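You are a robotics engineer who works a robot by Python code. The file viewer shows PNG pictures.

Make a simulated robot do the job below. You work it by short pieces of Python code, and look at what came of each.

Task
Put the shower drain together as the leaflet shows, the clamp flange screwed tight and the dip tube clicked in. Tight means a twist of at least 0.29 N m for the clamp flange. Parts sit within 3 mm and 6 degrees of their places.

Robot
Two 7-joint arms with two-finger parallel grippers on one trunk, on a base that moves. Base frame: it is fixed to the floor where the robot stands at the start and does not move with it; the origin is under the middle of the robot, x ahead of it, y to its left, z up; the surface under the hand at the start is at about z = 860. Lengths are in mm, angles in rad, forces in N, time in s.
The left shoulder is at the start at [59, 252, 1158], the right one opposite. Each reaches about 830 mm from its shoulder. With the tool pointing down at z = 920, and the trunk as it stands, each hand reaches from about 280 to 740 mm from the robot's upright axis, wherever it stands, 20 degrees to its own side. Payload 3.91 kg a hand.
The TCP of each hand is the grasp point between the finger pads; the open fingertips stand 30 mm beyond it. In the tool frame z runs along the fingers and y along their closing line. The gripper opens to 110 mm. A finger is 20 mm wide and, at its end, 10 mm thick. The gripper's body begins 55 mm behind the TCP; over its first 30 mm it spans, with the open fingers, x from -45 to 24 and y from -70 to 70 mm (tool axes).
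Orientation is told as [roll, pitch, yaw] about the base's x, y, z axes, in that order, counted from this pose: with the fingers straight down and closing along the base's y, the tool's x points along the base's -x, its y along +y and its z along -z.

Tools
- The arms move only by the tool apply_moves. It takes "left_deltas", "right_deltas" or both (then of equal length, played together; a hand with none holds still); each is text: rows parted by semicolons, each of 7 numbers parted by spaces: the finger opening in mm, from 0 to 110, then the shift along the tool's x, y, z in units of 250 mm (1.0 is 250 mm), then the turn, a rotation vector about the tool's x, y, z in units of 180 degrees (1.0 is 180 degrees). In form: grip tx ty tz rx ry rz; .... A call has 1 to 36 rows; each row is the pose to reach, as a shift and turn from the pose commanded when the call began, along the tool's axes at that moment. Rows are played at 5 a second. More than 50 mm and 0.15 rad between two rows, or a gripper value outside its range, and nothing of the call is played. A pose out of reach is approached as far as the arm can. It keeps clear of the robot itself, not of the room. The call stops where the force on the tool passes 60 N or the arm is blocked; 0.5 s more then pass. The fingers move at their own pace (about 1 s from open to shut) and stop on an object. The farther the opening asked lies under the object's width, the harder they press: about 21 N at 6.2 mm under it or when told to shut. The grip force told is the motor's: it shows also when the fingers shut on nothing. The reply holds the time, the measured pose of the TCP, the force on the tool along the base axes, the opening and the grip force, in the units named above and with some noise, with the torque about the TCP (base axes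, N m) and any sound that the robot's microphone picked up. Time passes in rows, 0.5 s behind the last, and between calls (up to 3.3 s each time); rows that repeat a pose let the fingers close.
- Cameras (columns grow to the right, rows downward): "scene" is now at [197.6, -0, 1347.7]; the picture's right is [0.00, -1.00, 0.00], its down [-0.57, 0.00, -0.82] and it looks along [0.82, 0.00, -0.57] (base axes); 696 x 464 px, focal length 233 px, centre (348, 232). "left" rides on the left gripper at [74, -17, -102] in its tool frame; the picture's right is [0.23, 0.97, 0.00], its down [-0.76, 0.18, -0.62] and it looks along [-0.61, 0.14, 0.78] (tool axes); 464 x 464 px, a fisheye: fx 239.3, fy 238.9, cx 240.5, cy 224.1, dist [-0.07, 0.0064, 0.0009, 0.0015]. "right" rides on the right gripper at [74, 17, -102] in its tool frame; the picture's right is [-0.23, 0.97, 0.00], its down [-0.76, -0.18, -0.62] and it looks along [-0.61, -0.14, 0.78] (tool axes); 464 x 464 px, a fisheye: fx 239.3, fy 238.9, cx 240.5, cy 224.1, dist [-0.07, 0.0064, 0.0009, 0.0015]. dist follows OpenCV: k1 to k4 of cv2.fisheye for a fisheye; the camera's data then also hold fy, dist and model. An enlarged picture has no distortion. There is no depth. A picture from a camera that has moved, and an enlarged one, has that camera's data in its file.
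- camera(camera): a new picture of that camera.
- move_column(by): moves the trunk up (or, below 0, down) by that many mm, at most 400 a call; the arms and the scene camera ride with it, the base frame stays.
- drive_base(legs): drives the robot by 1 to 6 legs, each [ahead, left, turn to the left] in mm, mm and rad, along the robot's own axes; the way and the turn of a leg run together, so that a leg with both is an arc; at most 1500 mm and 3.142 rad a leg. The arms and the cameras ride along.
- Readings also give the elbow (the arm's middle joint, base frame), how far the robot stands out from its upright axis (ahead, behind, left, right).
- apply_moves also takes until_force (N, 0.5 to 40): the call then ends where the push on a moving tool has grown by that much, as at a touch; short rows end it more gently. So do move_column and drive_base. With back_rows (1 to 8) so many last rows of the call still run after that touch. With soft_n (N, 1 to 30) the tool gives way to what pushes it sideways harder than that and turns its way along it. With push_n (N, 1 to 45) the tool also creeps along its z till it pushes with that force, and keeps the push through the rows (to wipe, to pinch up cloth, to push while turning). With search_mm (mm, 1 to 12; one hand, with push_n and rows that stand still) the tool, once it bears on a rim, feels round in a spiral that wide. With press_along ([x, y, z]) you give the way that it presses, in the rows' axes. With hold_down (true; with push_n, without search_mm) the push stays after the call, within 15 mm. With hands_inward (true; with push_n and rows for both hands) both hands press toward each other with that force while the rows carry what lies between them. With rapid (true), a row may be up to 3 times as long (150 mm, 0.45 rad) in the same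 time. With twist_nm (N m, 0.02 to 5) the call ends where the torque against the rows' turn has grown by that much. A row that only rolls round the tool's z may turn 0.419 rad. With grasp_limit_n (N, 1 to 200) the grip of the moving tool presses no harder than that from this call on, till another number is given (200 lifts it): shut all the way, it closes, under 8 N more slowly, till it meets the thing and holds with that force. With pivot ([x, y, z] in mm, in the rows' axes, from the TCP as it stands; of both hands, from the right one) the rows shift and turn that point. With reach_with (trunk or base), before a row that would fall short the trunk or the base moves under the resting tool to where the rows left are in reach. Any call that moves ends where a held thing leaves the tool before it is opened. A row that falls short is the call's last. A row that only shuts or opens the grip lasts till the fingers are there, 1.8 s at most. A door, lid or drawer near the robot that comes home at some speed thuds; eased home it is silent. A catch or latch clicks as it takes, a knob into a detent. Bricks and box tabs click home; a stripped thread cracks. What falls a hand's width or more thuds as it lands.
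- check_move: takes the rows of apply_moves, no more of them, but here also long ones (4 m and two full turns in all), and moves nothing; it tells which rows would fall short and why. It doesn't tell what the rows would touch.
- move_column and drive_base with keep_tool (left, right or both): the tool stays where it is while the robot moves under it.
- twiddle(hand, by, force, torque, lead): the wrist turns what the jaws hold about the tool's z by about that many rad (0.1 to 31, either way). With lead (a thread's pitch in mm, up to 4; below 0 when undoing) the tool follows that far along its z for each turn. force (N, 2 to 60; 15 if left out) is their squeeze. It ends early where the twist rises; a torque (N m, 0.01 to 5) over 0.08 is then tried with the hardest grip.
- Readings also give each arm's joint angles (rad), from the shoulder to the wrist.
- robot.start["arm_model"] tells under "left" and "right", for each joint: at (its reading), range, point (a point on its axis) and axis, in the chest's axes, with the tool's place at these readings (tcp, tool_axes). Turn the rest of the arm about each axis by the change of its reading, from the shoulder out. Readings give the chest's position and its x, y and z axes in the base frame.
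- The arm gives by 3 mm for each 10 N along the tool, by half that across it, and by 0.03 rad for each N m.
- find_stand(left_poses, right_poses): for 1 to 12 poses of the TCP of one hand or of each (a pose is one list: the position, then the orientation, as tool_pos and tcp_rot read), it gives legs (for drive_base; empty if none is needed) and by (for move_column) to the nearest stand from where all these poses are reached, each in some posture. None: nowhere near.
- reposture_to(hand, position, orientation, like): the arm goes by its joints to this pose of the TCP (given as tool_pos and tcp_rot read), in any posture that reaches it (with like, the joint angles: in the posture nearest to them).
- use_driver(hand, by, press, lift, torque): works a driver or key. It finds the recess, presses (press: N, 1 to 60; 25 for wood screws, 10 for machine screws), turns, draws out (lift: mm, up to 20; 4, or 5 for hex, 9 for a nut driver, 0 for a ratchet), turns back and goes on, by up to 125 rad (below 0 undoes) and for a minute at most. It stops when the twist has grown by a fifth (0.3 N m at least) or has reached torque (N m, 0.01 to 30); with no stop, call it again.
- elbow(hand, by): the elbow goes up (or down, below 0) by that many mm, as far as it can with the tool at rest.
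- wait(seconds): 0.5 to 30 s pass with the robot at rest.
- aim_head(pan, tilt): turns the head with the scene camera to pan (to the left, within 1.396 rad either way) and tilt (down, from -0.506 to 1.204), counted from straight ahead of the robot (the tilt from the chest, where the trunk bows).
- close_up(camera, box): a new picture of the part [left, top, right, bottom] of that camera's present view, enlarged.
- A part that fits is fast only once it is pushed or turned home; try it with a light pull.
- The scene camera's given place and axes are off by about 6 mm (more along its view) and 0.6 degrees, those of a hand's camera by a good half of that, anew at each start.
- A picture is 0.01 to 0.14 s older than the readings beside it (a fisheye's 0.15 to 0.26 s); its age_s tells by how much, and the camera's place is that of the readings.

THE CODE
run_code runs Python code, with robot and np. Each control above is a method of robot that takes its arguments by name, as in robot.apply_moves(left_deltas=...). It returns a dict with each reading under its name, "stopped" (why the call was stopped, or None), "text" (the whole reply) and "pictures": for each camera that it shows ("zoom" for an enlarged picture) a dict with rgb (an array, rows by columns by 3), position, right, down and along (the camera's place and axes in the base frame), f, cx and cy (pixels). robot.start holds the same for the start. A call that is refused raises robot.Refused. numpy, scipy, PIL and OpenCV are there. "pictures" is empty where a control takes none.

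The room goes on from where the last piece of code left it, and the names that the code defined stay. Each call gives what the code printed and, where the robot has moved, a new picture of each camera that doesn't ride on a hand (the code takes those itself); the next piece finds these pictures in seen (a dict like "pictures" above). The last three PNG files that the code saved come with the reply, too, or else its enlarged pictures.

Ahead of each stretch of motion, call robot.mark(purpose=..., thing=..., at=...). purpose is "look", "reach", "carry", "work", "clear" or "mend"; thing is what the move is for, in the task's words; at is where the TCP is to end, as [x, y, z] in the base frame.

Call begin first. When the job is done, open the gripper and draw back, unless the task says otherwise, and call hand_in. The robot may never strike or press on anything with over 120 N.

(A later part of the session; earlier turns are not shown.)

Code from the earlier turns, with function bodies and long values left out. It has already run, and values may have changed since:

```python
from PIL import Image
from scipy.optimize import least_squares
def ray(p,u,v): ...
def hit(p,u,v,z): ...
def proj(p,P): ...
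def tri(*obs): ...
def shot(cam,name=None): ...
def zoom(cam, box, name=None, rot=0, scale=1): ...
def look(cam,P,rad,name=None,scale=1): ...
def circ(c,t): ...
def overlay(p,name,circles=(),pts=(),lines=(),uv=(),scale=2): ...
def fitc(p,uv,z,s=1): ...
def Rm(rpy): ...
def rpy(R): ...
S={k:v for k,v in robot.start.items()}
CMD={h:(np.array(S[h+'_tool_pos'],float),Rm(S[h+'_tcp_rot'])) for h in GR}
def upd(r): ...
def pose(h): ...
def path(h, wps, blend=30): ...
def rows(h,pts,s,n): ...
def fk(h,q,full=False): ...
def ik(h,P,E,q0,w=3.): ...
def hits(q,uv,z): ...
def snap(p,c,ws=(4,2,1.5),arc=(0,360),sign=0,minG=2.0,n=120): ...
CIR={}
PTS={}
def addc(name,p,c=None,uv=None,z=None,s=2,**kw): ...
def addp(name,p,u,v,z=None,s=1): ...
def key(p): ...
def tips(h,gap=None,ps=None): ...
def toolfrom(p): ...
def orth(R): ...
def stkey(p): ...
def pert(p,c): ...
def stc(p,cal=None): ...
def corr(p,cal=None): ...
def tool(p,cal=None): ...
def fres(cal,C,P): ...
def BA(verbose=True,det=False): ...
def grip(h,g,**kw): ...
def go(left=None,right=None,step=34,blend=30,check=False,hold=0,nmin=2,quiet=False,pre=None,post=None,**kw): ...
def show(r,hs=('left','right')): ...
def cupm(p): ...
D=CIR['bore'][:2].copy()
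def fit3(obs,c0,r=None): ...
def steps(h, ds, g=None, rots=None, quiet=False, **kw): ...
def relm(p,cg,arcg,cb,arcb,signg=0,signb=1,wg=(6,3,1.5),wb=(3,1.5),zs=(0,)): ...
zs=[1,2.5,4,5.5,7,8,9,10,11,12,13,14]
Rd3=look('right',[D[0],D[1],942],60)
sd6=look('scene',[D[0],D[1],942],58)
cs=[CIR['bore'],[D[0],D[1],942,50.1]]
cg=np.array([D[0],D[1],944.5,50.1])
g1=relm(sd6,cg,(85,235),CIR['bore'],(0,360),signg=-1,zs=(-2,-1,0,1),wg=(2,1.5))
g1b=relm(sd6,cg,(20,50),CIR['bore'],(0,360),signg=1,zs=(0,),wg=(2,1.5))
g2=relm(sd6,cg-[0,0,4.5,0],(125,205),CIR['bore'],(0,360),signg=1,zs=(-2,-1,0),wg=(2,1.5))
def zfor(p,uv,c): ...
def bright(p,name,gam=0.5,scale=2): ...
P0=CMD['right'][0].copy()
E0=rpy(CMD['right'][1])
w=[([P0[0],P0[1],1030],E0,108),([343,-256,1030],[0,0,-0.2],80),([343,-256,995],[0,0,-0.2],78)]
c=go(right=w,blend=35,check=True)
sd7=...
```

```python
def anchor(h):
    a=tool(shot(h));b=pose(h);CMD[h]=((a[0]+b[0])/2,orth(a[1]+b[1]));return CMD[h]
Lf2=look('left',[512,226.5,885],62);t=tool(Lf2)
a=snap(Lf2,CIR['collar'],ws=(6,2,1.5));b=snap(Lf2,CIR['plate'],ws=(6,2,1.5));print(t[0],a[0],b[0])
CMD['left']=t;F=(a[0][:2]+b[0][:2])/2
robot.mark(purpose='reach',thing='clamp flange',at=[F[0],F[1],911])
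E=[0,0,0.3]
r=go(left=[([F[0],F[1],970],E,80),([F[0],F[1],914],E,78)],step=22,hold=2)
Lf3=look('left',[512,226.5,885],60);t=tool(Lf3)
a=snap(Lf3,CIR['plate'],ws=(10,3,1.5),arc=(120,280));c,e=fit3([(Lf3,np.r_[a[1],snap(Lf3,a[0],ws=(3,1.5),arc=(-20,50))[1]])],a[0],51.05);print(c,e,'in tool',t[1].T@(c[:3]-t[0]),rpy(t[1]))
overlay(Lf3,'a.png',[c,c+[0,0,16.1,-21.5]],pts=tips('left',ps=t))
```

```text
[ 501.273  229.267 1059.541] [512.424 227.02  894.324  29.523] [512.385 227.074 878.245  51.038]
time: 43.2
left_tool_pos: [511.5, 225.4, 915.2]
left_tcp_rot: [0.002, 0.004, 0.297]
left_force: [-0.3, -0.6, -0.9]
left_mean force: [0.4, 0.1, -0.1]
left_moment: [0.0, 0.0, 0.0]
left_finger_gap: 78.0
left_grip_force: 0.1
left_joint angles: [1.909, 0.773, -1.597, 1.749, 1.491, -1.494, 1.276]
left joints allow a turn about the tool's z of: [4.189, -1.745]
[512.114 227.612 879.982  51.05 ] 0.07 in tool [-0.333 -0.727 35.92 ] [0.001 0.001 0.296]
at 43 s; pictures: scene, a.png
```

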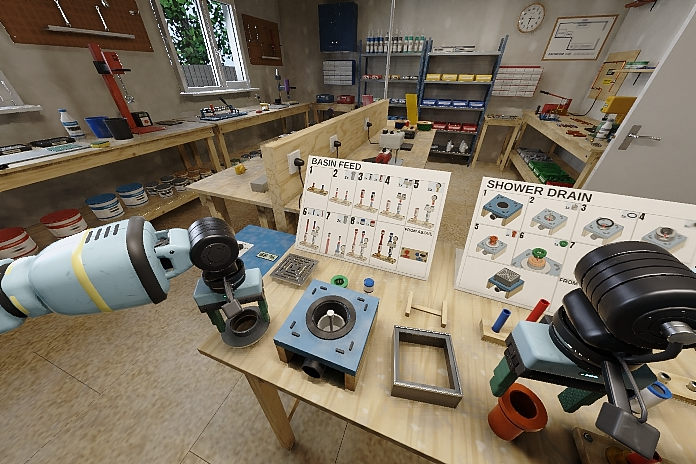

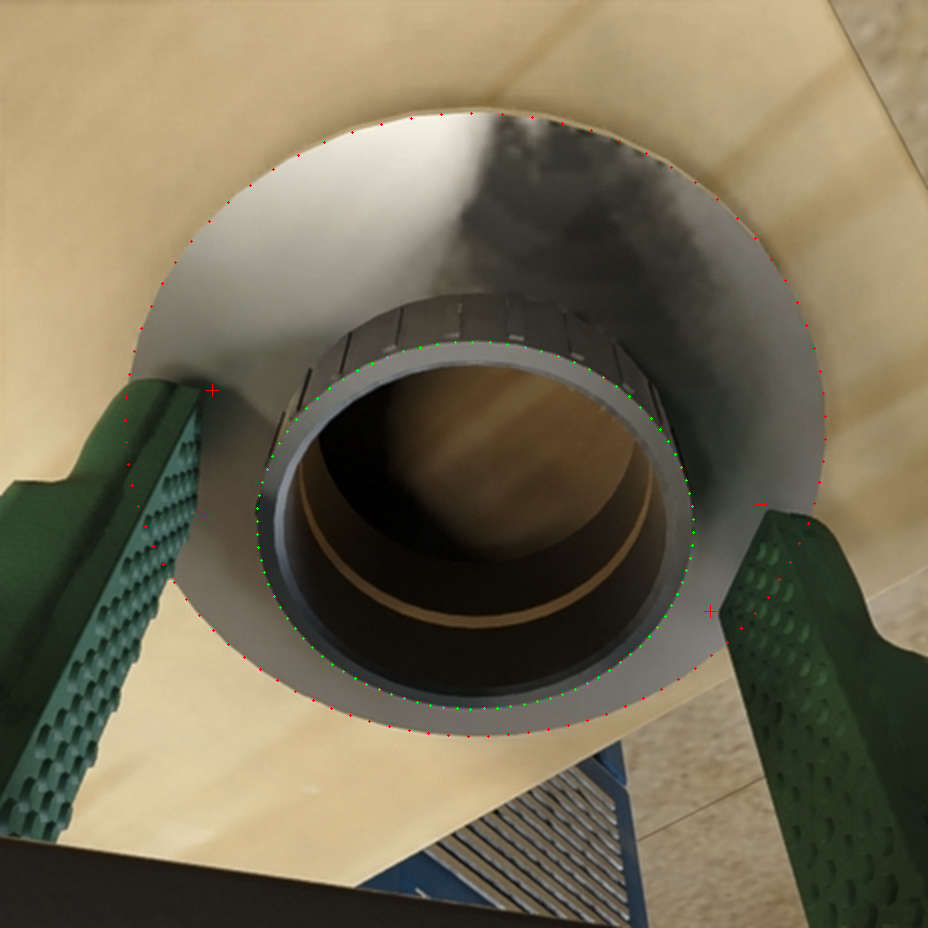

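```python
d=t[1]@np.array([-0.3,-0.7,2.5])
r=steps('left',[d,d],g=[72,45])
assert 56<S['left_finger_gap']<62
CMD['left']=pose('left');P0=CMD['left'][0].copy();E0=rpy(CMD['left'][1]);E=[0,0,0.6]
w=[([P0[0],P0[1],1025],E0,45),([490.8,33.5,1025],E,45),([490.8,33.5,1001],E,45)]
c=go(left=w,blend=35,check=True)
if 'every row' in c['text']:
    robot.mark(purpose='carry',thing='clamp flange',at=[491,35,985])
    r=go(left=w,blend=35,step=22,hold=2)
    Ld5=look('left',[D[0],D[1],962],62);sd8=look('scene',[D[0],D[1],958],62);Rd4=look('right',[D[0],D[1],958],50)
    t=tool(Ld5);print(t[0],rpy(t[1]))
    cs=[[491.4,34.7,944,50.1],np.r_[t[0]+t[1]@[0,0,33.4],51.05],np.r_[t[0]+t[1]@[0,0,17.3],29.55]]
    overlay(Ld5,'a.png',cs);overlay(Rd4,'b.png',cs);overlay(sd8,'c.png',cs)
```

```text
time: 43.9
left_tool_pos: [512.6, 224.8, 913.3]
left_tcp_rot: [0.0, 0.002, 0.297]
left_force: [0.8, 1.5, 1.1]
left_moment: [0.01, -0.01, -0.02]
left_finger_gap: 57.0
left_grip_force: 21.3
left_joint angles: [1.906, 0.771, -1.599, 1.745, 1.487, -1.491, 1.276]
left joints allow a turn about the tool's z of: [4.189, -1.745]
10 rows: every row is in reach
time: 47.3
left_tool_pos: [488.9, 34.2, 998.8]
left_tcp_rot: [0.0, 0.001, 0.6]
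left_force: [0.4, -0.1, 0.1]
left_mean force: [0.2, -0.29, -1.1]
left_moment: [0.01, -0.02, 0.01]
left_finger_gap: 57.0
left_grip_force: 20.9
left_joint angles: [2.056, 0.305, -1.55, 1.621, 1.627, -1.606, 1.918]
left joints allow a turn about the tool's z of: [4.887, -1.047]
[490.113  35.047 999.191] [0.001 0.    0.601]
at 47 s; pictures: scene, a.png, b.png, c.png
```

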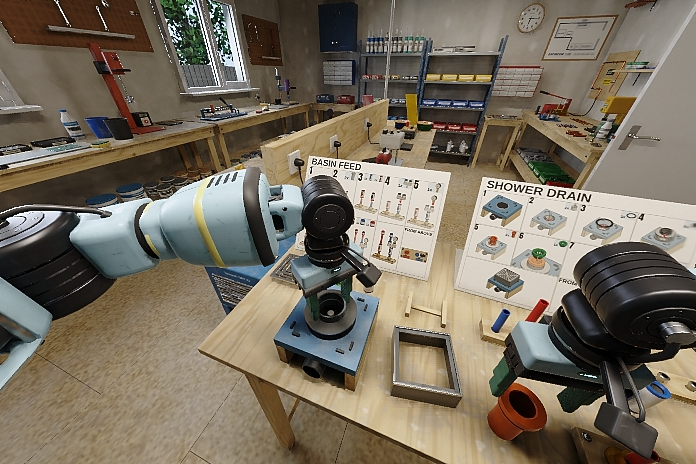

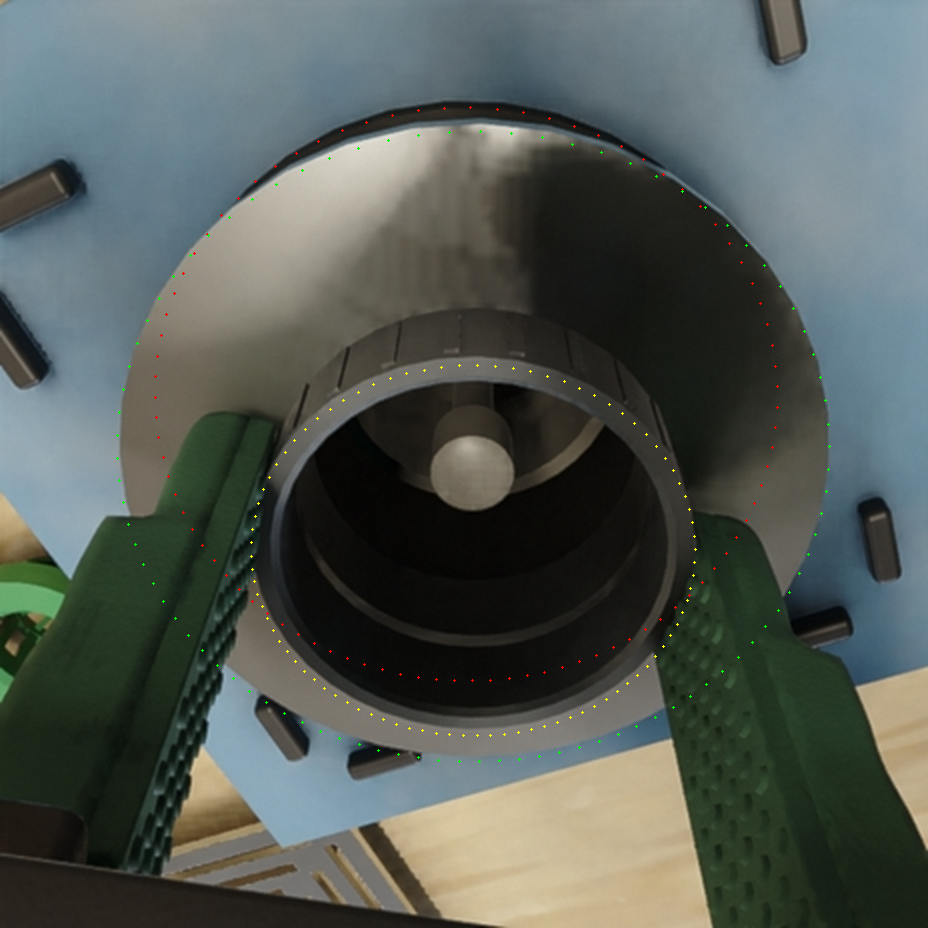

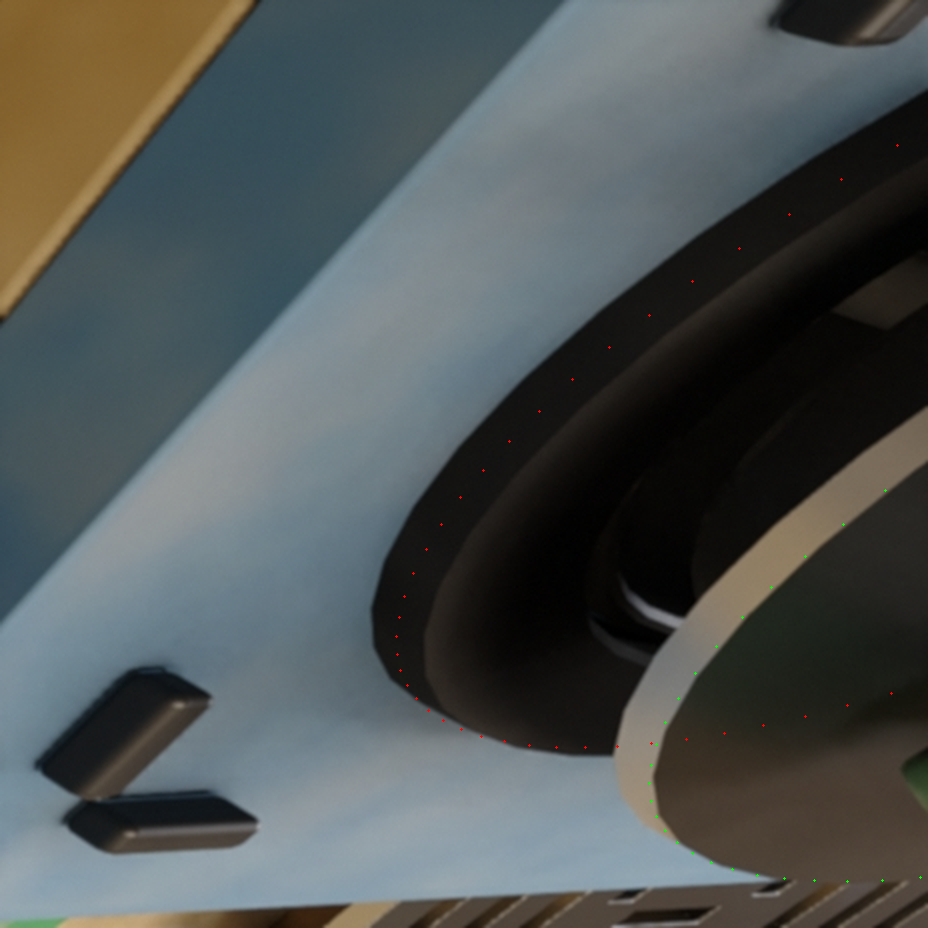

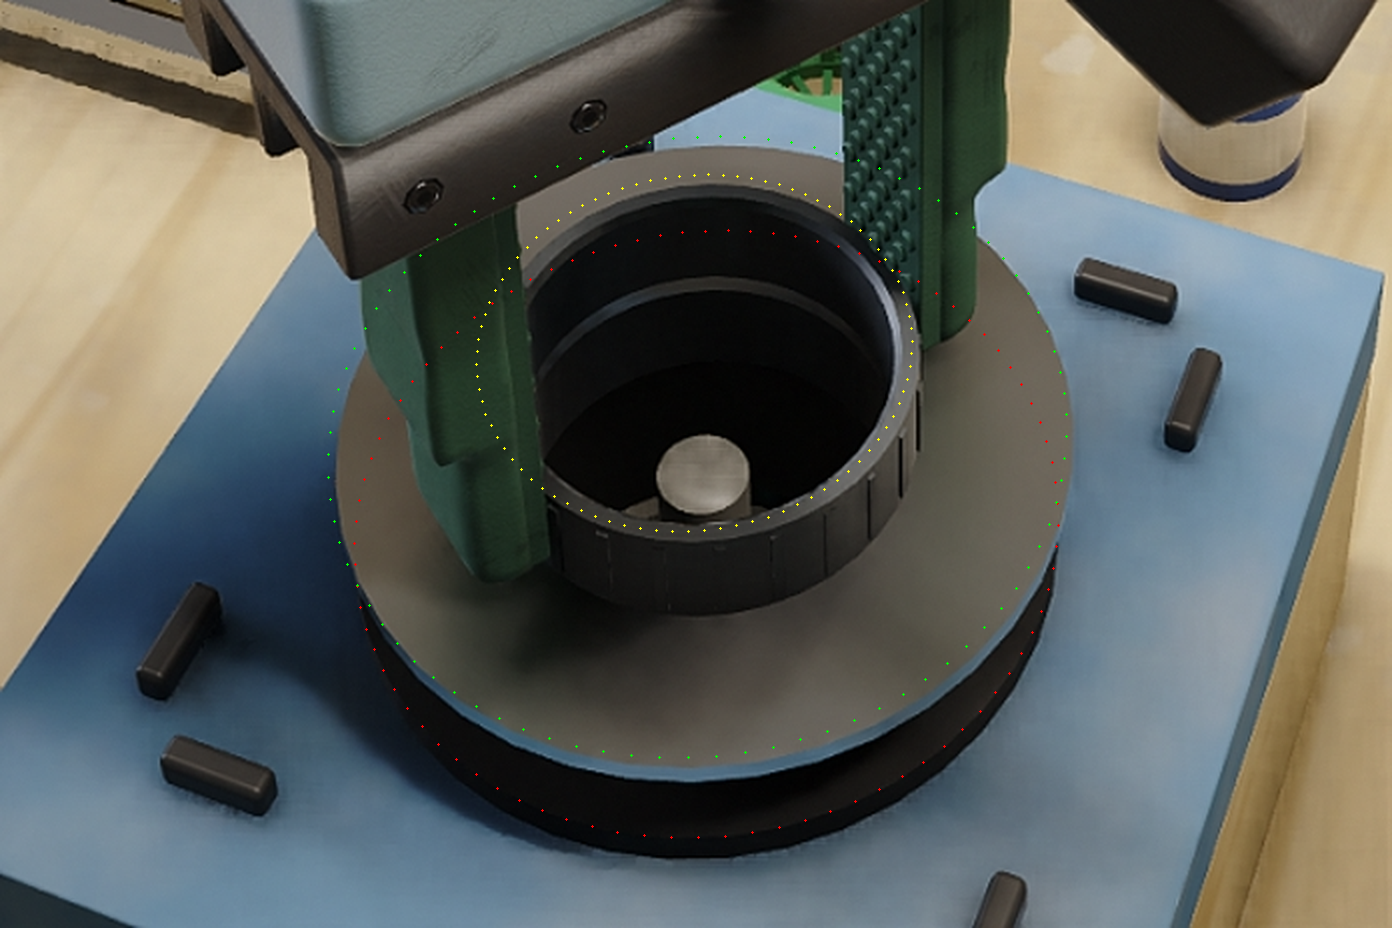

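```python
K0=np.array([D[0],D[1],952.3,6.5])
k=snap(sd7,K0,ws=(3,1.5))[0];b=snap(sd7,CIR['bore'],ws=(2,1.5),sign=1)[0];rm=snap(sd7,[D[0],D[1],911,28],ws=(3,1.5),arc=(-80,80),sign=-1)[0];print('ref knob',k,'bore',b,'cup rim',rm)
k2=snap(Rd3,K0+[-.9,-.9,0,0],ws=(3,1.5))[0];b2=snap(Rd3,CIR['bore']+[-.9,-.9,0,0],ws=(3,1.5),sign=1,arc=(150,360))[0];print('ref right cam',k2,b2)
def multi(p,c,arcs,**kw): return np.concatenate([snap(p,c,arc=a,**kw)[1] for a in arcs])
kl=snap(Ld5,fitc(Ld5,[(431,472),(472,435),(514,472),(472,510)],952.3,2)[0],ws=(2,1.5));print('left knob',kl[0])
pl=multi(Ld5,fitc(Ld5,[(120,440),(470,124),(829,440),(470,755)],966,2)[0],[(140,290),(0,60)],ws=(2,1.5));print('left plate',fit3([(Ld5,pl)],cs[1],51.05))
cl=snap(Ld5,fitc(Ld5,[(253,535),(470,356),(695,545),(470,727)],982,2)[0],ws=(2,1.5));print('left collar',fit3([(Ld5,cl[1])],cs[2],29.55))
ks=snap(sd8,K0,ws=(3,1.5));print('scene knob',ks[0])
ps=multi(sd8,fitc(sd8,[(336,475),(720,146),(1072,440),(690,769)],965,2)[0],[(75,305),(-15,15)],ws=(2,1.5));print('scene plate',fit3([(sd8,ps)],cs[1],51.05))
for z in (963.5,964.5,965.5): print(z,fitc(sd8,ps,z)[0]-ks[0],fitc(Ld5,pl,z)[0]-kl[0])
```

```text
ref knob [490.924  35.217 952.3     6.593] bore [491.171  35.351 941.08   33.393] cup rim [490.909  35.294 911.     28.154]
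ref right cam [489.815  34.619 952.3     6.673] [490.204  34.73  941.08   33.437]
left knob [490.936  35.604 952.3     6.598]
left plate (array([489.736,  34.689, 964.907,  51.05 ]), 0.08)
left collar (array([489.673,  34.696, 980.817,  29.55 ]), 0.07)
scene knob [490.901  35.135 952.3     6.553]
scene plate (array([489.864,  34.129, 964.032,  51.05 ]), 0.06)
963.5 [-0.637 -0.962 11.2   44.568] [-0.635 -0.303 11.2   45.003]
964.5 [-1.389 -1.045 12.2   44.434] [-1.037 -0.738 12.2   44.612]
965.5 [-2.141 -1.127 13.2   44.3  ] [-1.438 -1.172 13.2   44.22 ]
at 47 s; pictures: none, as the robot has not moved
```

```python
zs=[0.7,1.5,3,4.5,6,7.5,9,10.5,12,13.5,15,16.5,18,19.5]
r=steps('left',[[1.4*min(1,z/1.5),1.0*min(1,z/1.5),-z] for z in zs],until_force=5)
def flange_state(name='c.png',z0=None):
    p=look('scene',[D[0],D[1],952],62)
    z=z0 or S['left_tool_pos'][2]-34.5
    a=snap(p,[D[0],D[1],z,51.05],ws=(3,2,1.5),arc=(90,290))
    c,e=fit3([(p,a[1])],a[0],51.05);print('plate',c,e,'z if centred',zfor(p,a[1],np.array([491.2,35.3,z,51.05])))
    overlay(p,name,[[491.2,35.3,z,51.05],[491.2,35.3,z+16.1,29.55]],pts=[PTS['bFR']]);return p
p=flange_state()
bright(look('right',[D[0],D[1],950],45),'b.png',0.6)
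```

```text
time: 49.8
left_tool_pos: [492.6, 33.6, 991.6]
left_tcp_rot: [0.0, 0.001, 0.6]
left_force: [-0.3, -0.9, 0.2]
left_moment: [-0.01, 0.02, 0.0]
left_finger_gap: 56.9
left_grip_force: 20.6
left_joint angles: [2.044, 0.307, -1.555, 1.62, 1.613, -1.597, 1.913]
left joints allow a turn about the tool's z of: [4.887, -1.047]
stopped in row 10 (left hand): the force on the tool changed by as much as was asked; the commanded pose now lies on the row's line, as far along as the tool got
plate [491.336  35.405 956.103  51.05 ] 0.06 z if centred [956.335]
at 50 s; pictures: scene, c.png, b.png
```

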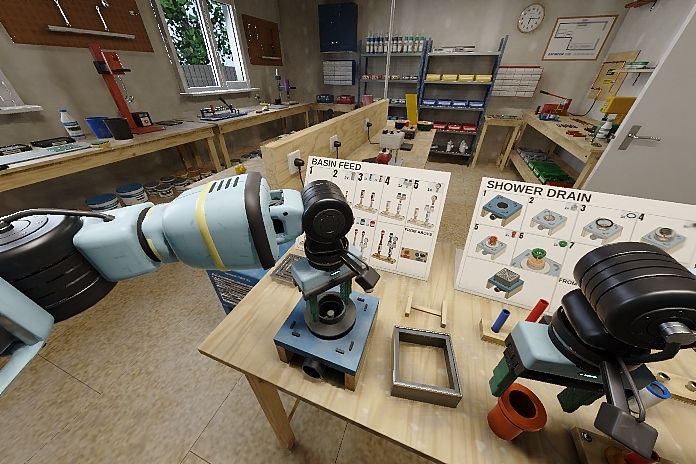

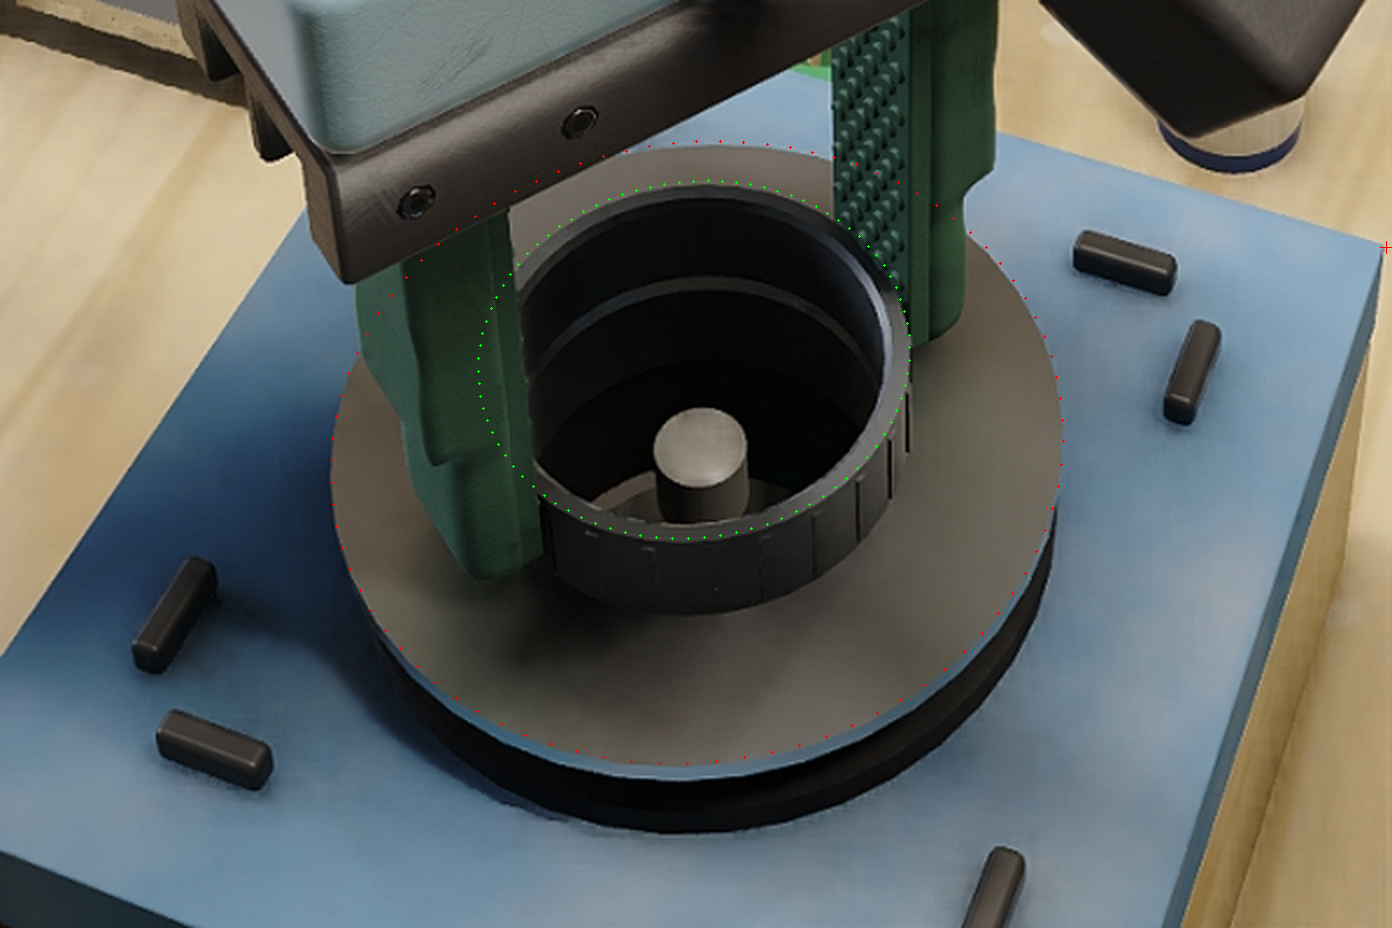

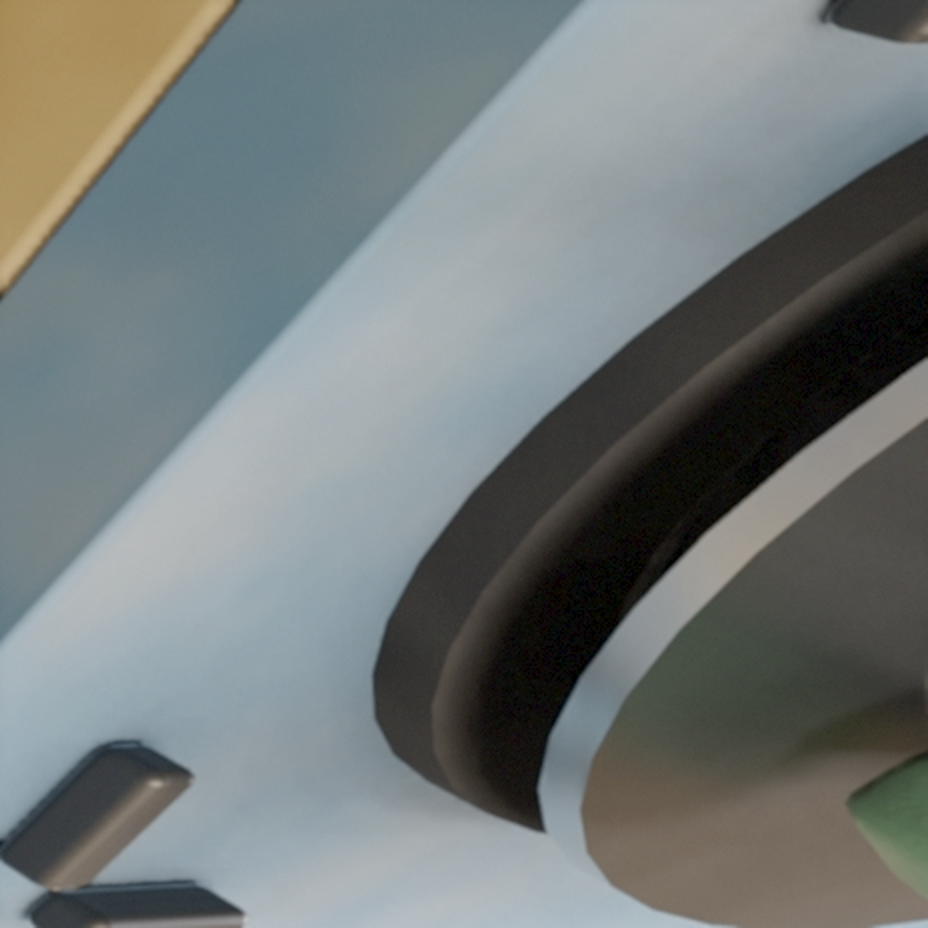

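```python
def rollrows(g,angs,lead=0): return '; '.join('%.2f 0 0 %.5f 0 0 %.5f'%(g,lead*a/(2*np.pi)/250,a/np.pi) for a in angs)
angs=np.r_[0.1,0.3,np.arange(0.6,4.3,0.3),4.4,4.5]
c=robot.check_move(left_deltas=rollrows(45,angs));print(c['text'])
if 'every row' in c['text']:
    robot.mark(purpose='work',thing='clamp flange',at=[491,35,982])
    r=upd(robot.apply_moves(left_deltas=rollrows(45,angs),push_n=5,twist_nm=0.25));show(r,('left',));CMD['left']=pose('left')
    p=flange_state()
    bright(look('right',[D[0],D[1],950],45),'b.png',0.6)
```

```text
every row is in reach
time: 53.6
left_tool_pos: [491.5, 34.6, 989.9]
left_tcp_rot: [0.003, 0.003, 2.379]
left_force: [-0.9, 2.6, 4.1]
left_moment: [0.03, 0.02, 0.03]
left_finger_gap: 56.9
left_grip_force: 20.7
left_joint angles: [1.948, 0.304, -1.442, 1.623, 1.527, -1.684, -2.588]
left joints allow a turn about the tool's z of: [0.349, -5.585]
plate [491.304  35.433 954.106  51.05 ] 0.06 z if centred [954.293]
at 54 s; pictures: scene, c.png, b.png
```

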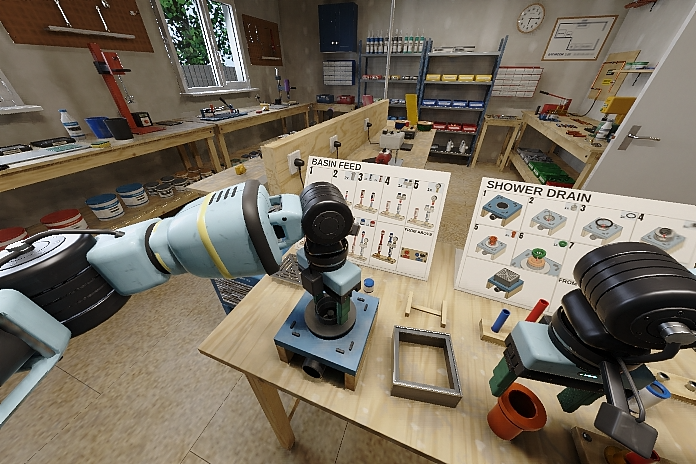

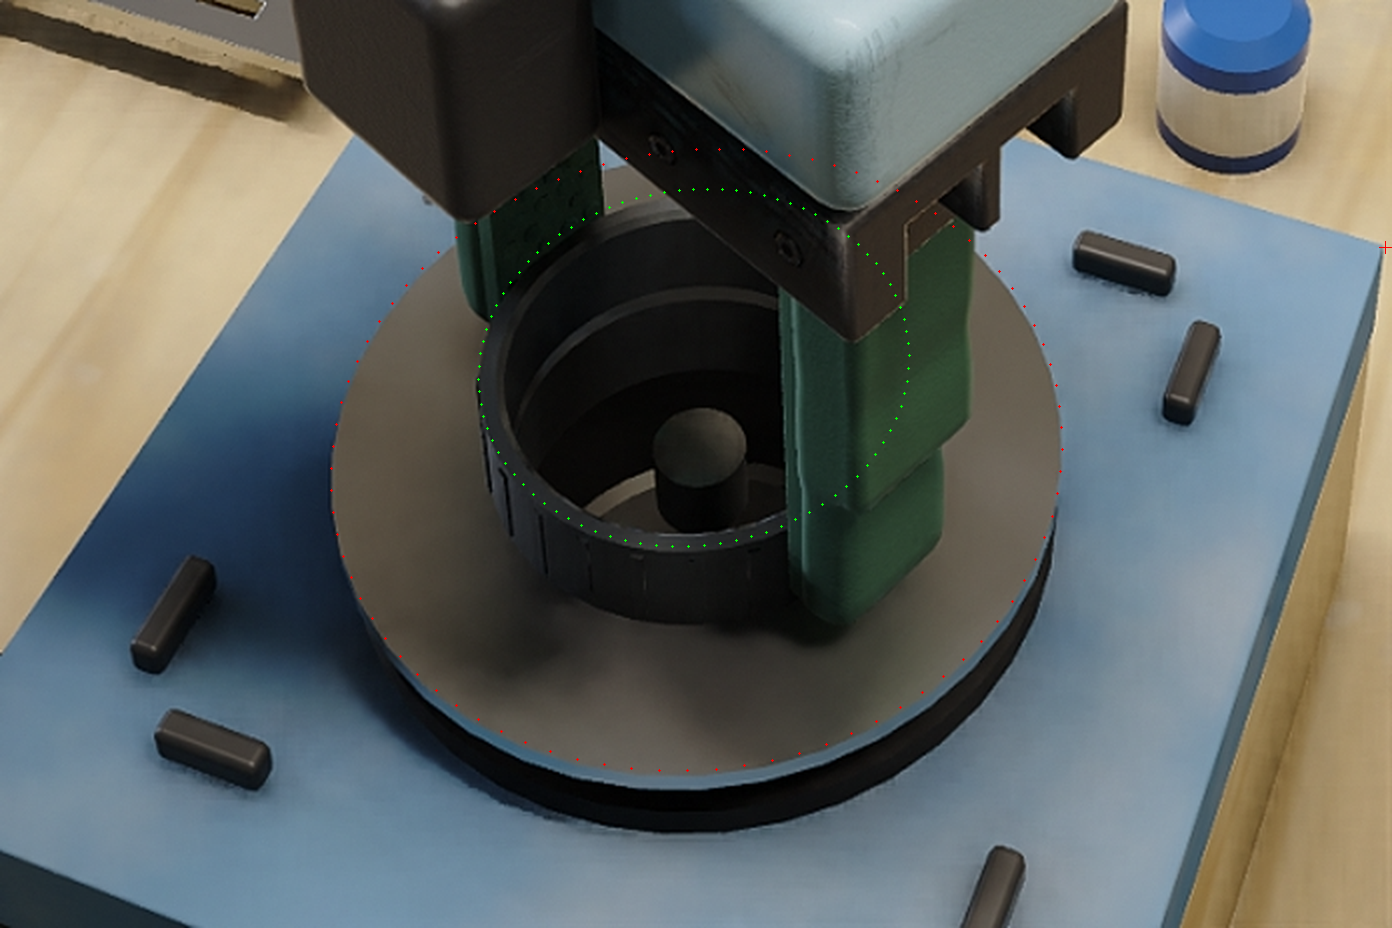

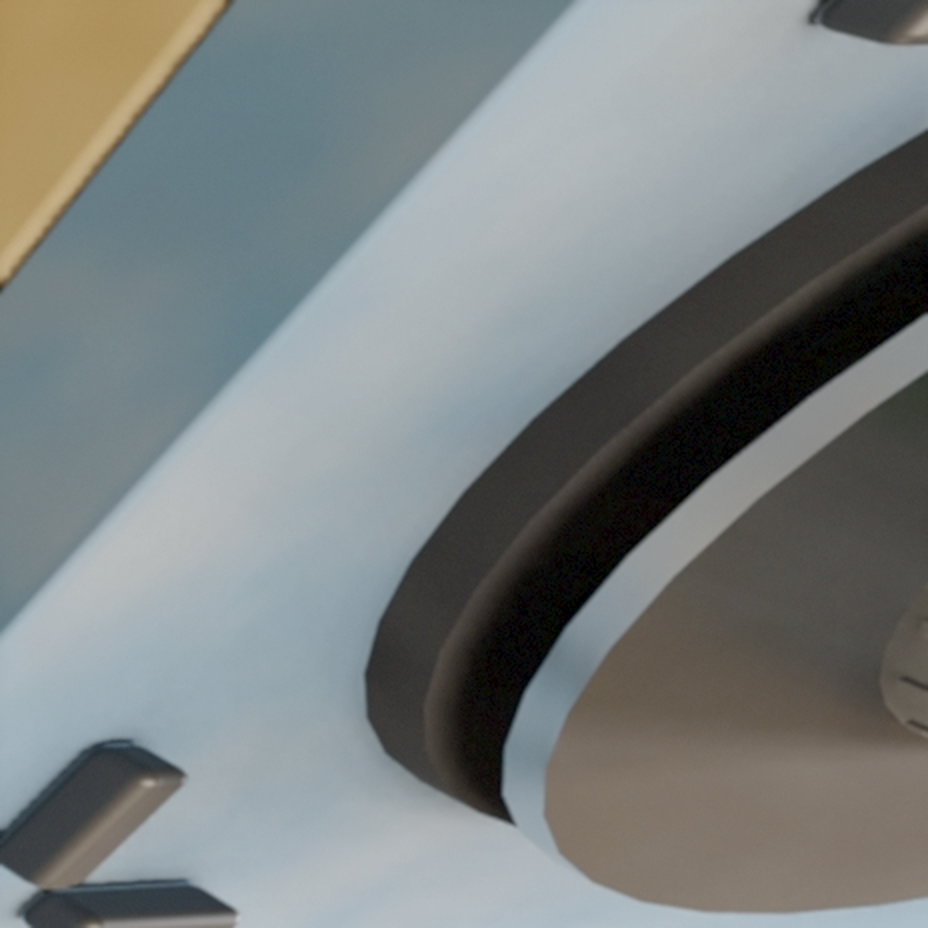

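```python
def ramp(A,v):
    n=int(np.ceil(abs(A)/v))+1;w=np.ones(n);w[0]=w[-1]=0.5
    return np.cumsum(w)/w.sum()*A
def windback(A,lift=1.0):
    rs=['70 0 0 %.5f 0 0 0'%(-lift/250)]+['70 0 0 %.5f 0 0 %.5f'%(-lift/250,-a/np.pi) for a in ramp(A,0.41)]
    rs=['70 0 0 0 0 0 0']+rs[1:]+['45 0 0 %.5f 0 0 %.5f'%(-lift/250,-A/np.pi)]
    c=robot.check_move(left_deltas='; '.join(rs));assert 'every row' in c['text'],c['text']
    r=upd(robot.apply_moves(left_deltas='; '.join(rs)));show(r,('left',));return r
r=windback(5.2)
assert not r['stopped'] and 56<S['left_finger_gap']<60 and np.hypot(*S['left_force'][:2])<10
r=upd(robot.apply_moves(left_deltas=rollrows(45,ramp(5.2,0.35),3),push_n=4,twist_nm=0.25));show(r,('left',));CMD['left']=pose('left')
p=flange_state(z0=951.8)
bright(look('right',[D[0],D[1],950],45),'b.png',0.6)
```

```text
time: 58.2
left_tool_pos: [491.3, 33.7, 988.9]
left_tcp_rot: [0.0, -0.004, 1.305]
left_force: [-2.7, 0.3, 0.5]
left_moment: [0.05, 0.04, 0.03]
left_finger_gap: 57.2
left_grip_force: 21.0
left_joint angles: [1.887, 0.288, -1.368, 1.618, 1.468, -1.749, 2.615]
left joints allow a turn about the tool's z of: [5.585, -0.349]
time: 62.3
left_tool_pos: [491.5, 33.3, 986.4]
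left_tcp_rot: [0.002, -0.001, 2.389]
left_force: [-3.3, 0.2, 3.3]
left_moment: [0.01, 0.02, 0.04]
left_finger_gap: 57.2
left_grip_force: 20.9
left_joint angles: [1.901, 0.295, -1.395, 1.618, 1.484, -1.719, -2.587]
left joints allow a turn about the tool's z of: [0.349, -5.585]
plate [491.248  35.266 951.827  51.05 ] 0.06 z if centred [951.905]
at 62 s; pictures: scene, c.png, b.png
```

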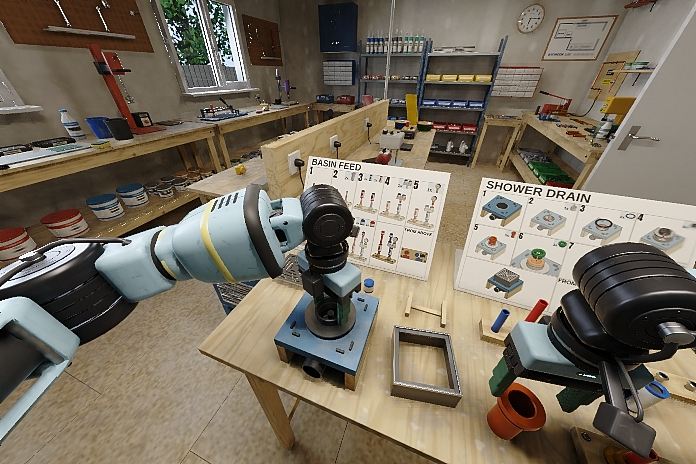

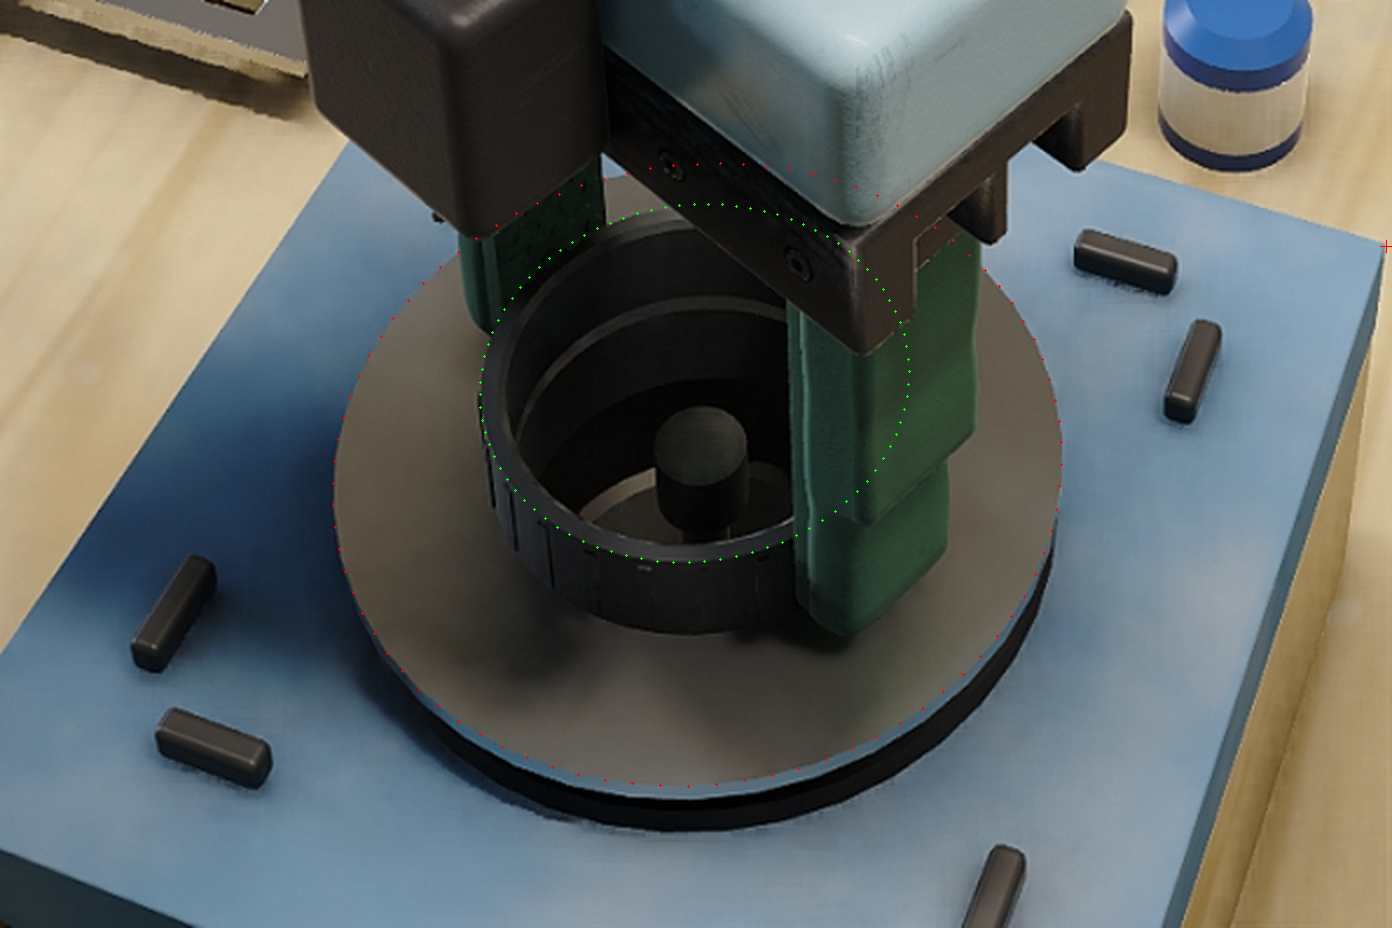

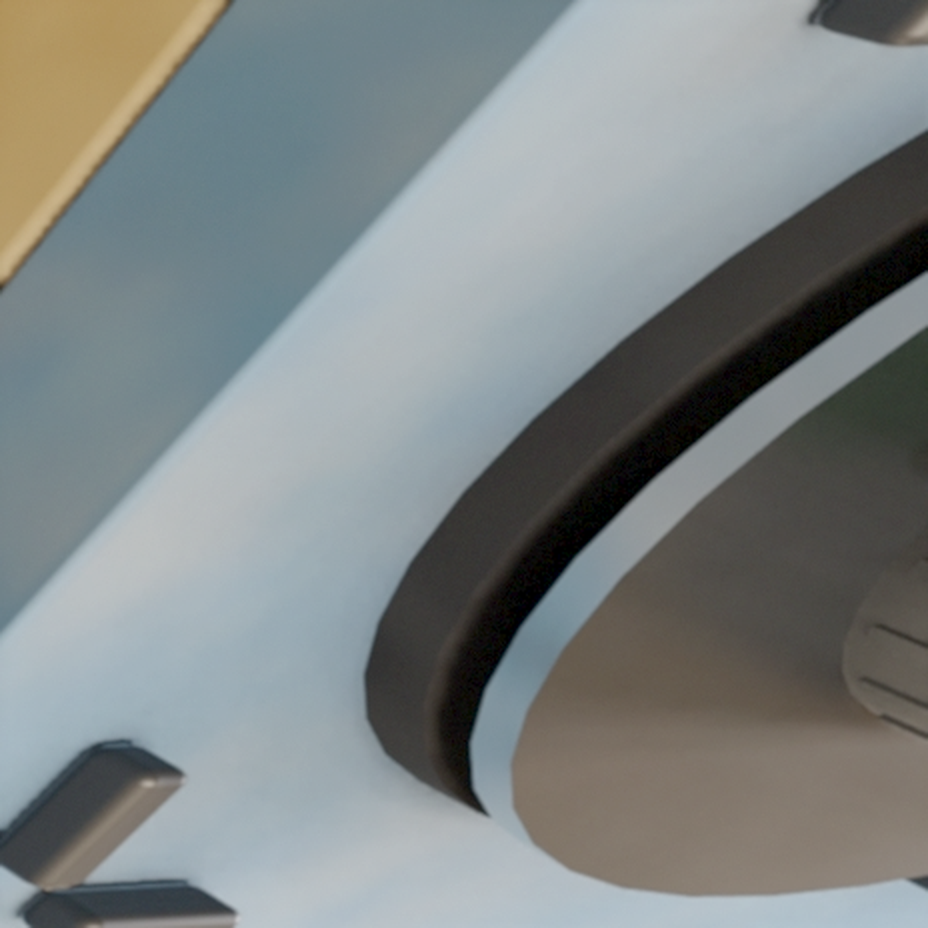

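```python
def windback(A,d=(0,0,1.5)):
    v=pose('left')[1].T@np.array(d,float)/250;s='%.5f %.5f %.5f'%tuple(v)
    rs=['70 0 0 0 0 0 0']+['70 %s 0 0 %.5f'%(s,-a/np.pi) for a in ramp(A,0.41)]+['45 %s 0 0 %.5f'%(s,-A/np.pi)]
    c=robot.check_move(left_deltas='; '.join(rs));assert 'every row' in c['text'],c['text']
    r=upd(robot.apply_moves(left_deltas='; '.join(rs)));show(r,('left',));return r
r=windback(5.2,(-0.5,0,1.8))
assert not r['stopped'] and 56<S['left_finger_gap']<60 and np.hypot(*S['left_force'][:2])<10
r=upd(robot.apply_moves(left_deltas=rollrows(45,ramp(5.2,0.35),3),push_n=4,twist_nm=0.2));show(r,('left',));CMD['left']=pose('left')
p=flange_state(z0=949.4)
bright(look('right',[D[0],D[1],950],45),'b.png',0.6)
```

```text
time: 66.8
left_tool_pos: [491.9, 35.4, 986.2]
left_tcp_rot: [0.001, -0.003, 1.307]
left_force: [-0.6, -1.2, 0.0]
left_moment: [0.02, 0.04, 0.08]
left_finger_gap: 57.7
left_grip_force: 21.9
left_joint angles: [1.847, 0.284, -1.328, 1.621, 1.429, -1.778, 2.611]
left joints allow a turn about the tool's z of: [5.585, -0.349]
time: 70.8
left_tool_pos: [492.5, 33.4, 981.7]
left_tcp_rot: [-0.001, 0.001, 2.385]
left_force: [-2.7, 1.0, 4.4]
left_moment: [0.01, -0.02, 0.04]
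left_finger_gap: 57.7
left_grip_force: 21.0
left_joint angles: [1.89, 0.297, -1.393, 1.621, 1.473, -1.721, -2.592]
left joints allow a turn about the tool's z of: [0.349, -5.585]
plate [491.175  35.326 949.399  51.05 ] 0.07 z if centred [949.359]
at 71 s; pictures: scene, c.png, b.png
```

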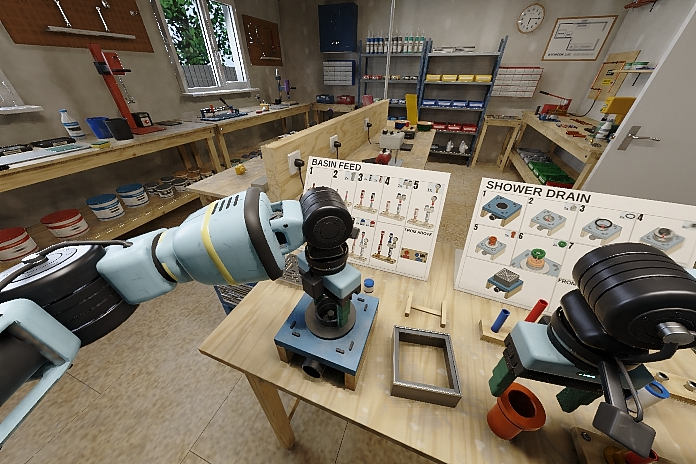

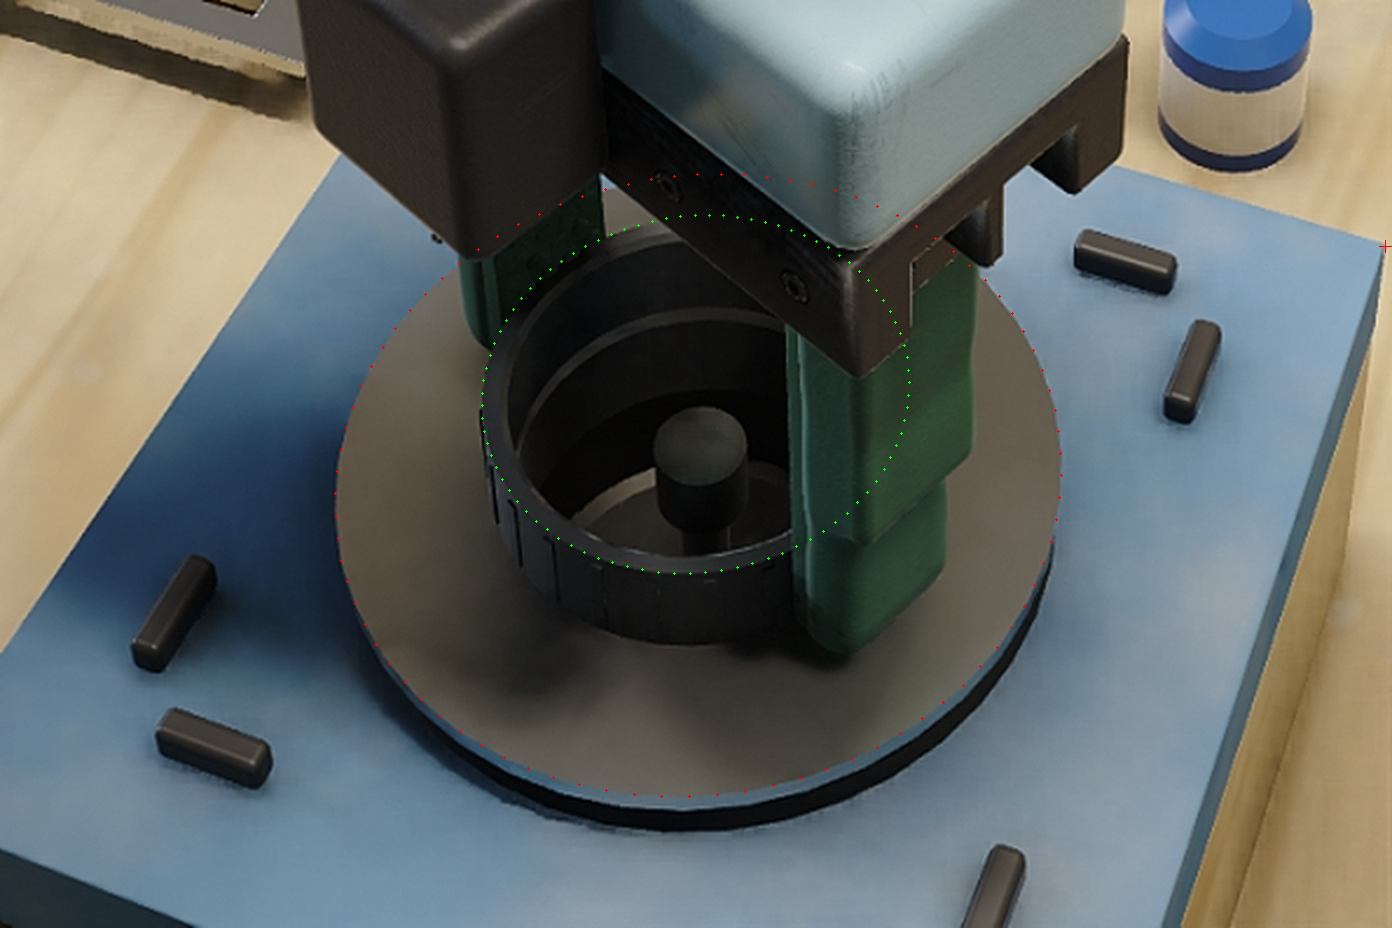

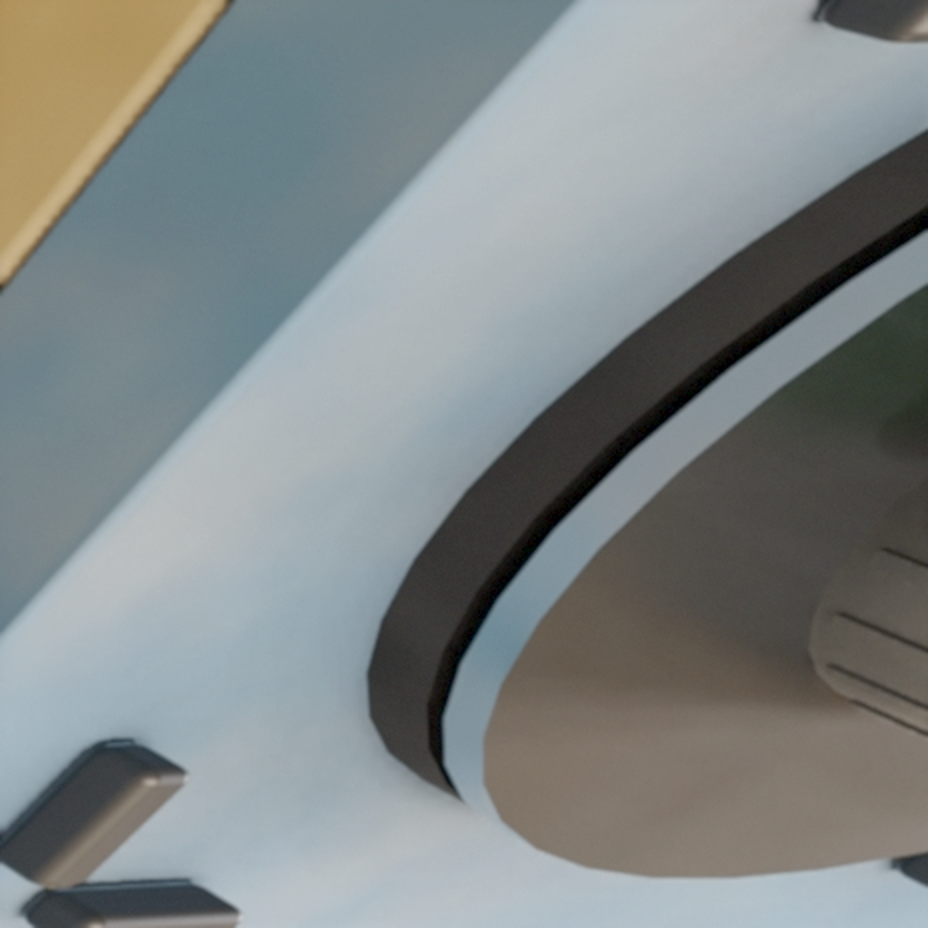

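```python
r=windback(5.0,(-0.3,0,3.5))
assert not r['stopped'] and 56<S['left_finger_gap']<60 and np.hypot(*S['left_force'][:2])<10
angs=np.r_[0.15,0.45,0.75,1.05,1.35,1.6,np.arange(1.8,5.1,0.15)]
r=upd(robot.apply_moves(left_deltas=rollrows(45,angs,3),twist_nm=0.18));show(r,('left',));CMD['left']=pose('left')
p=flange_state(z0=947.6)
bright(look('right',[D[0],D[1],950],45),'b.png',0.6)
```

```text
Traceback (most recent call last):
  File "code51", line 2, in <module>
    r=windback(5.0,(-0.3,0,3.5))
  File "code50", line 6, in windback
    r=upd(robot.apply_moves(left_deltas='; '.join(rs)));show(r,('left',));return r
          ~~~~~~~~~~~~~~~~~^^^^^^^^^^^^^^^^^^^^^^^^^^^
Refused: row 2 steps farther than a row can; nothing moved
at 71 s; pictures: scene
```

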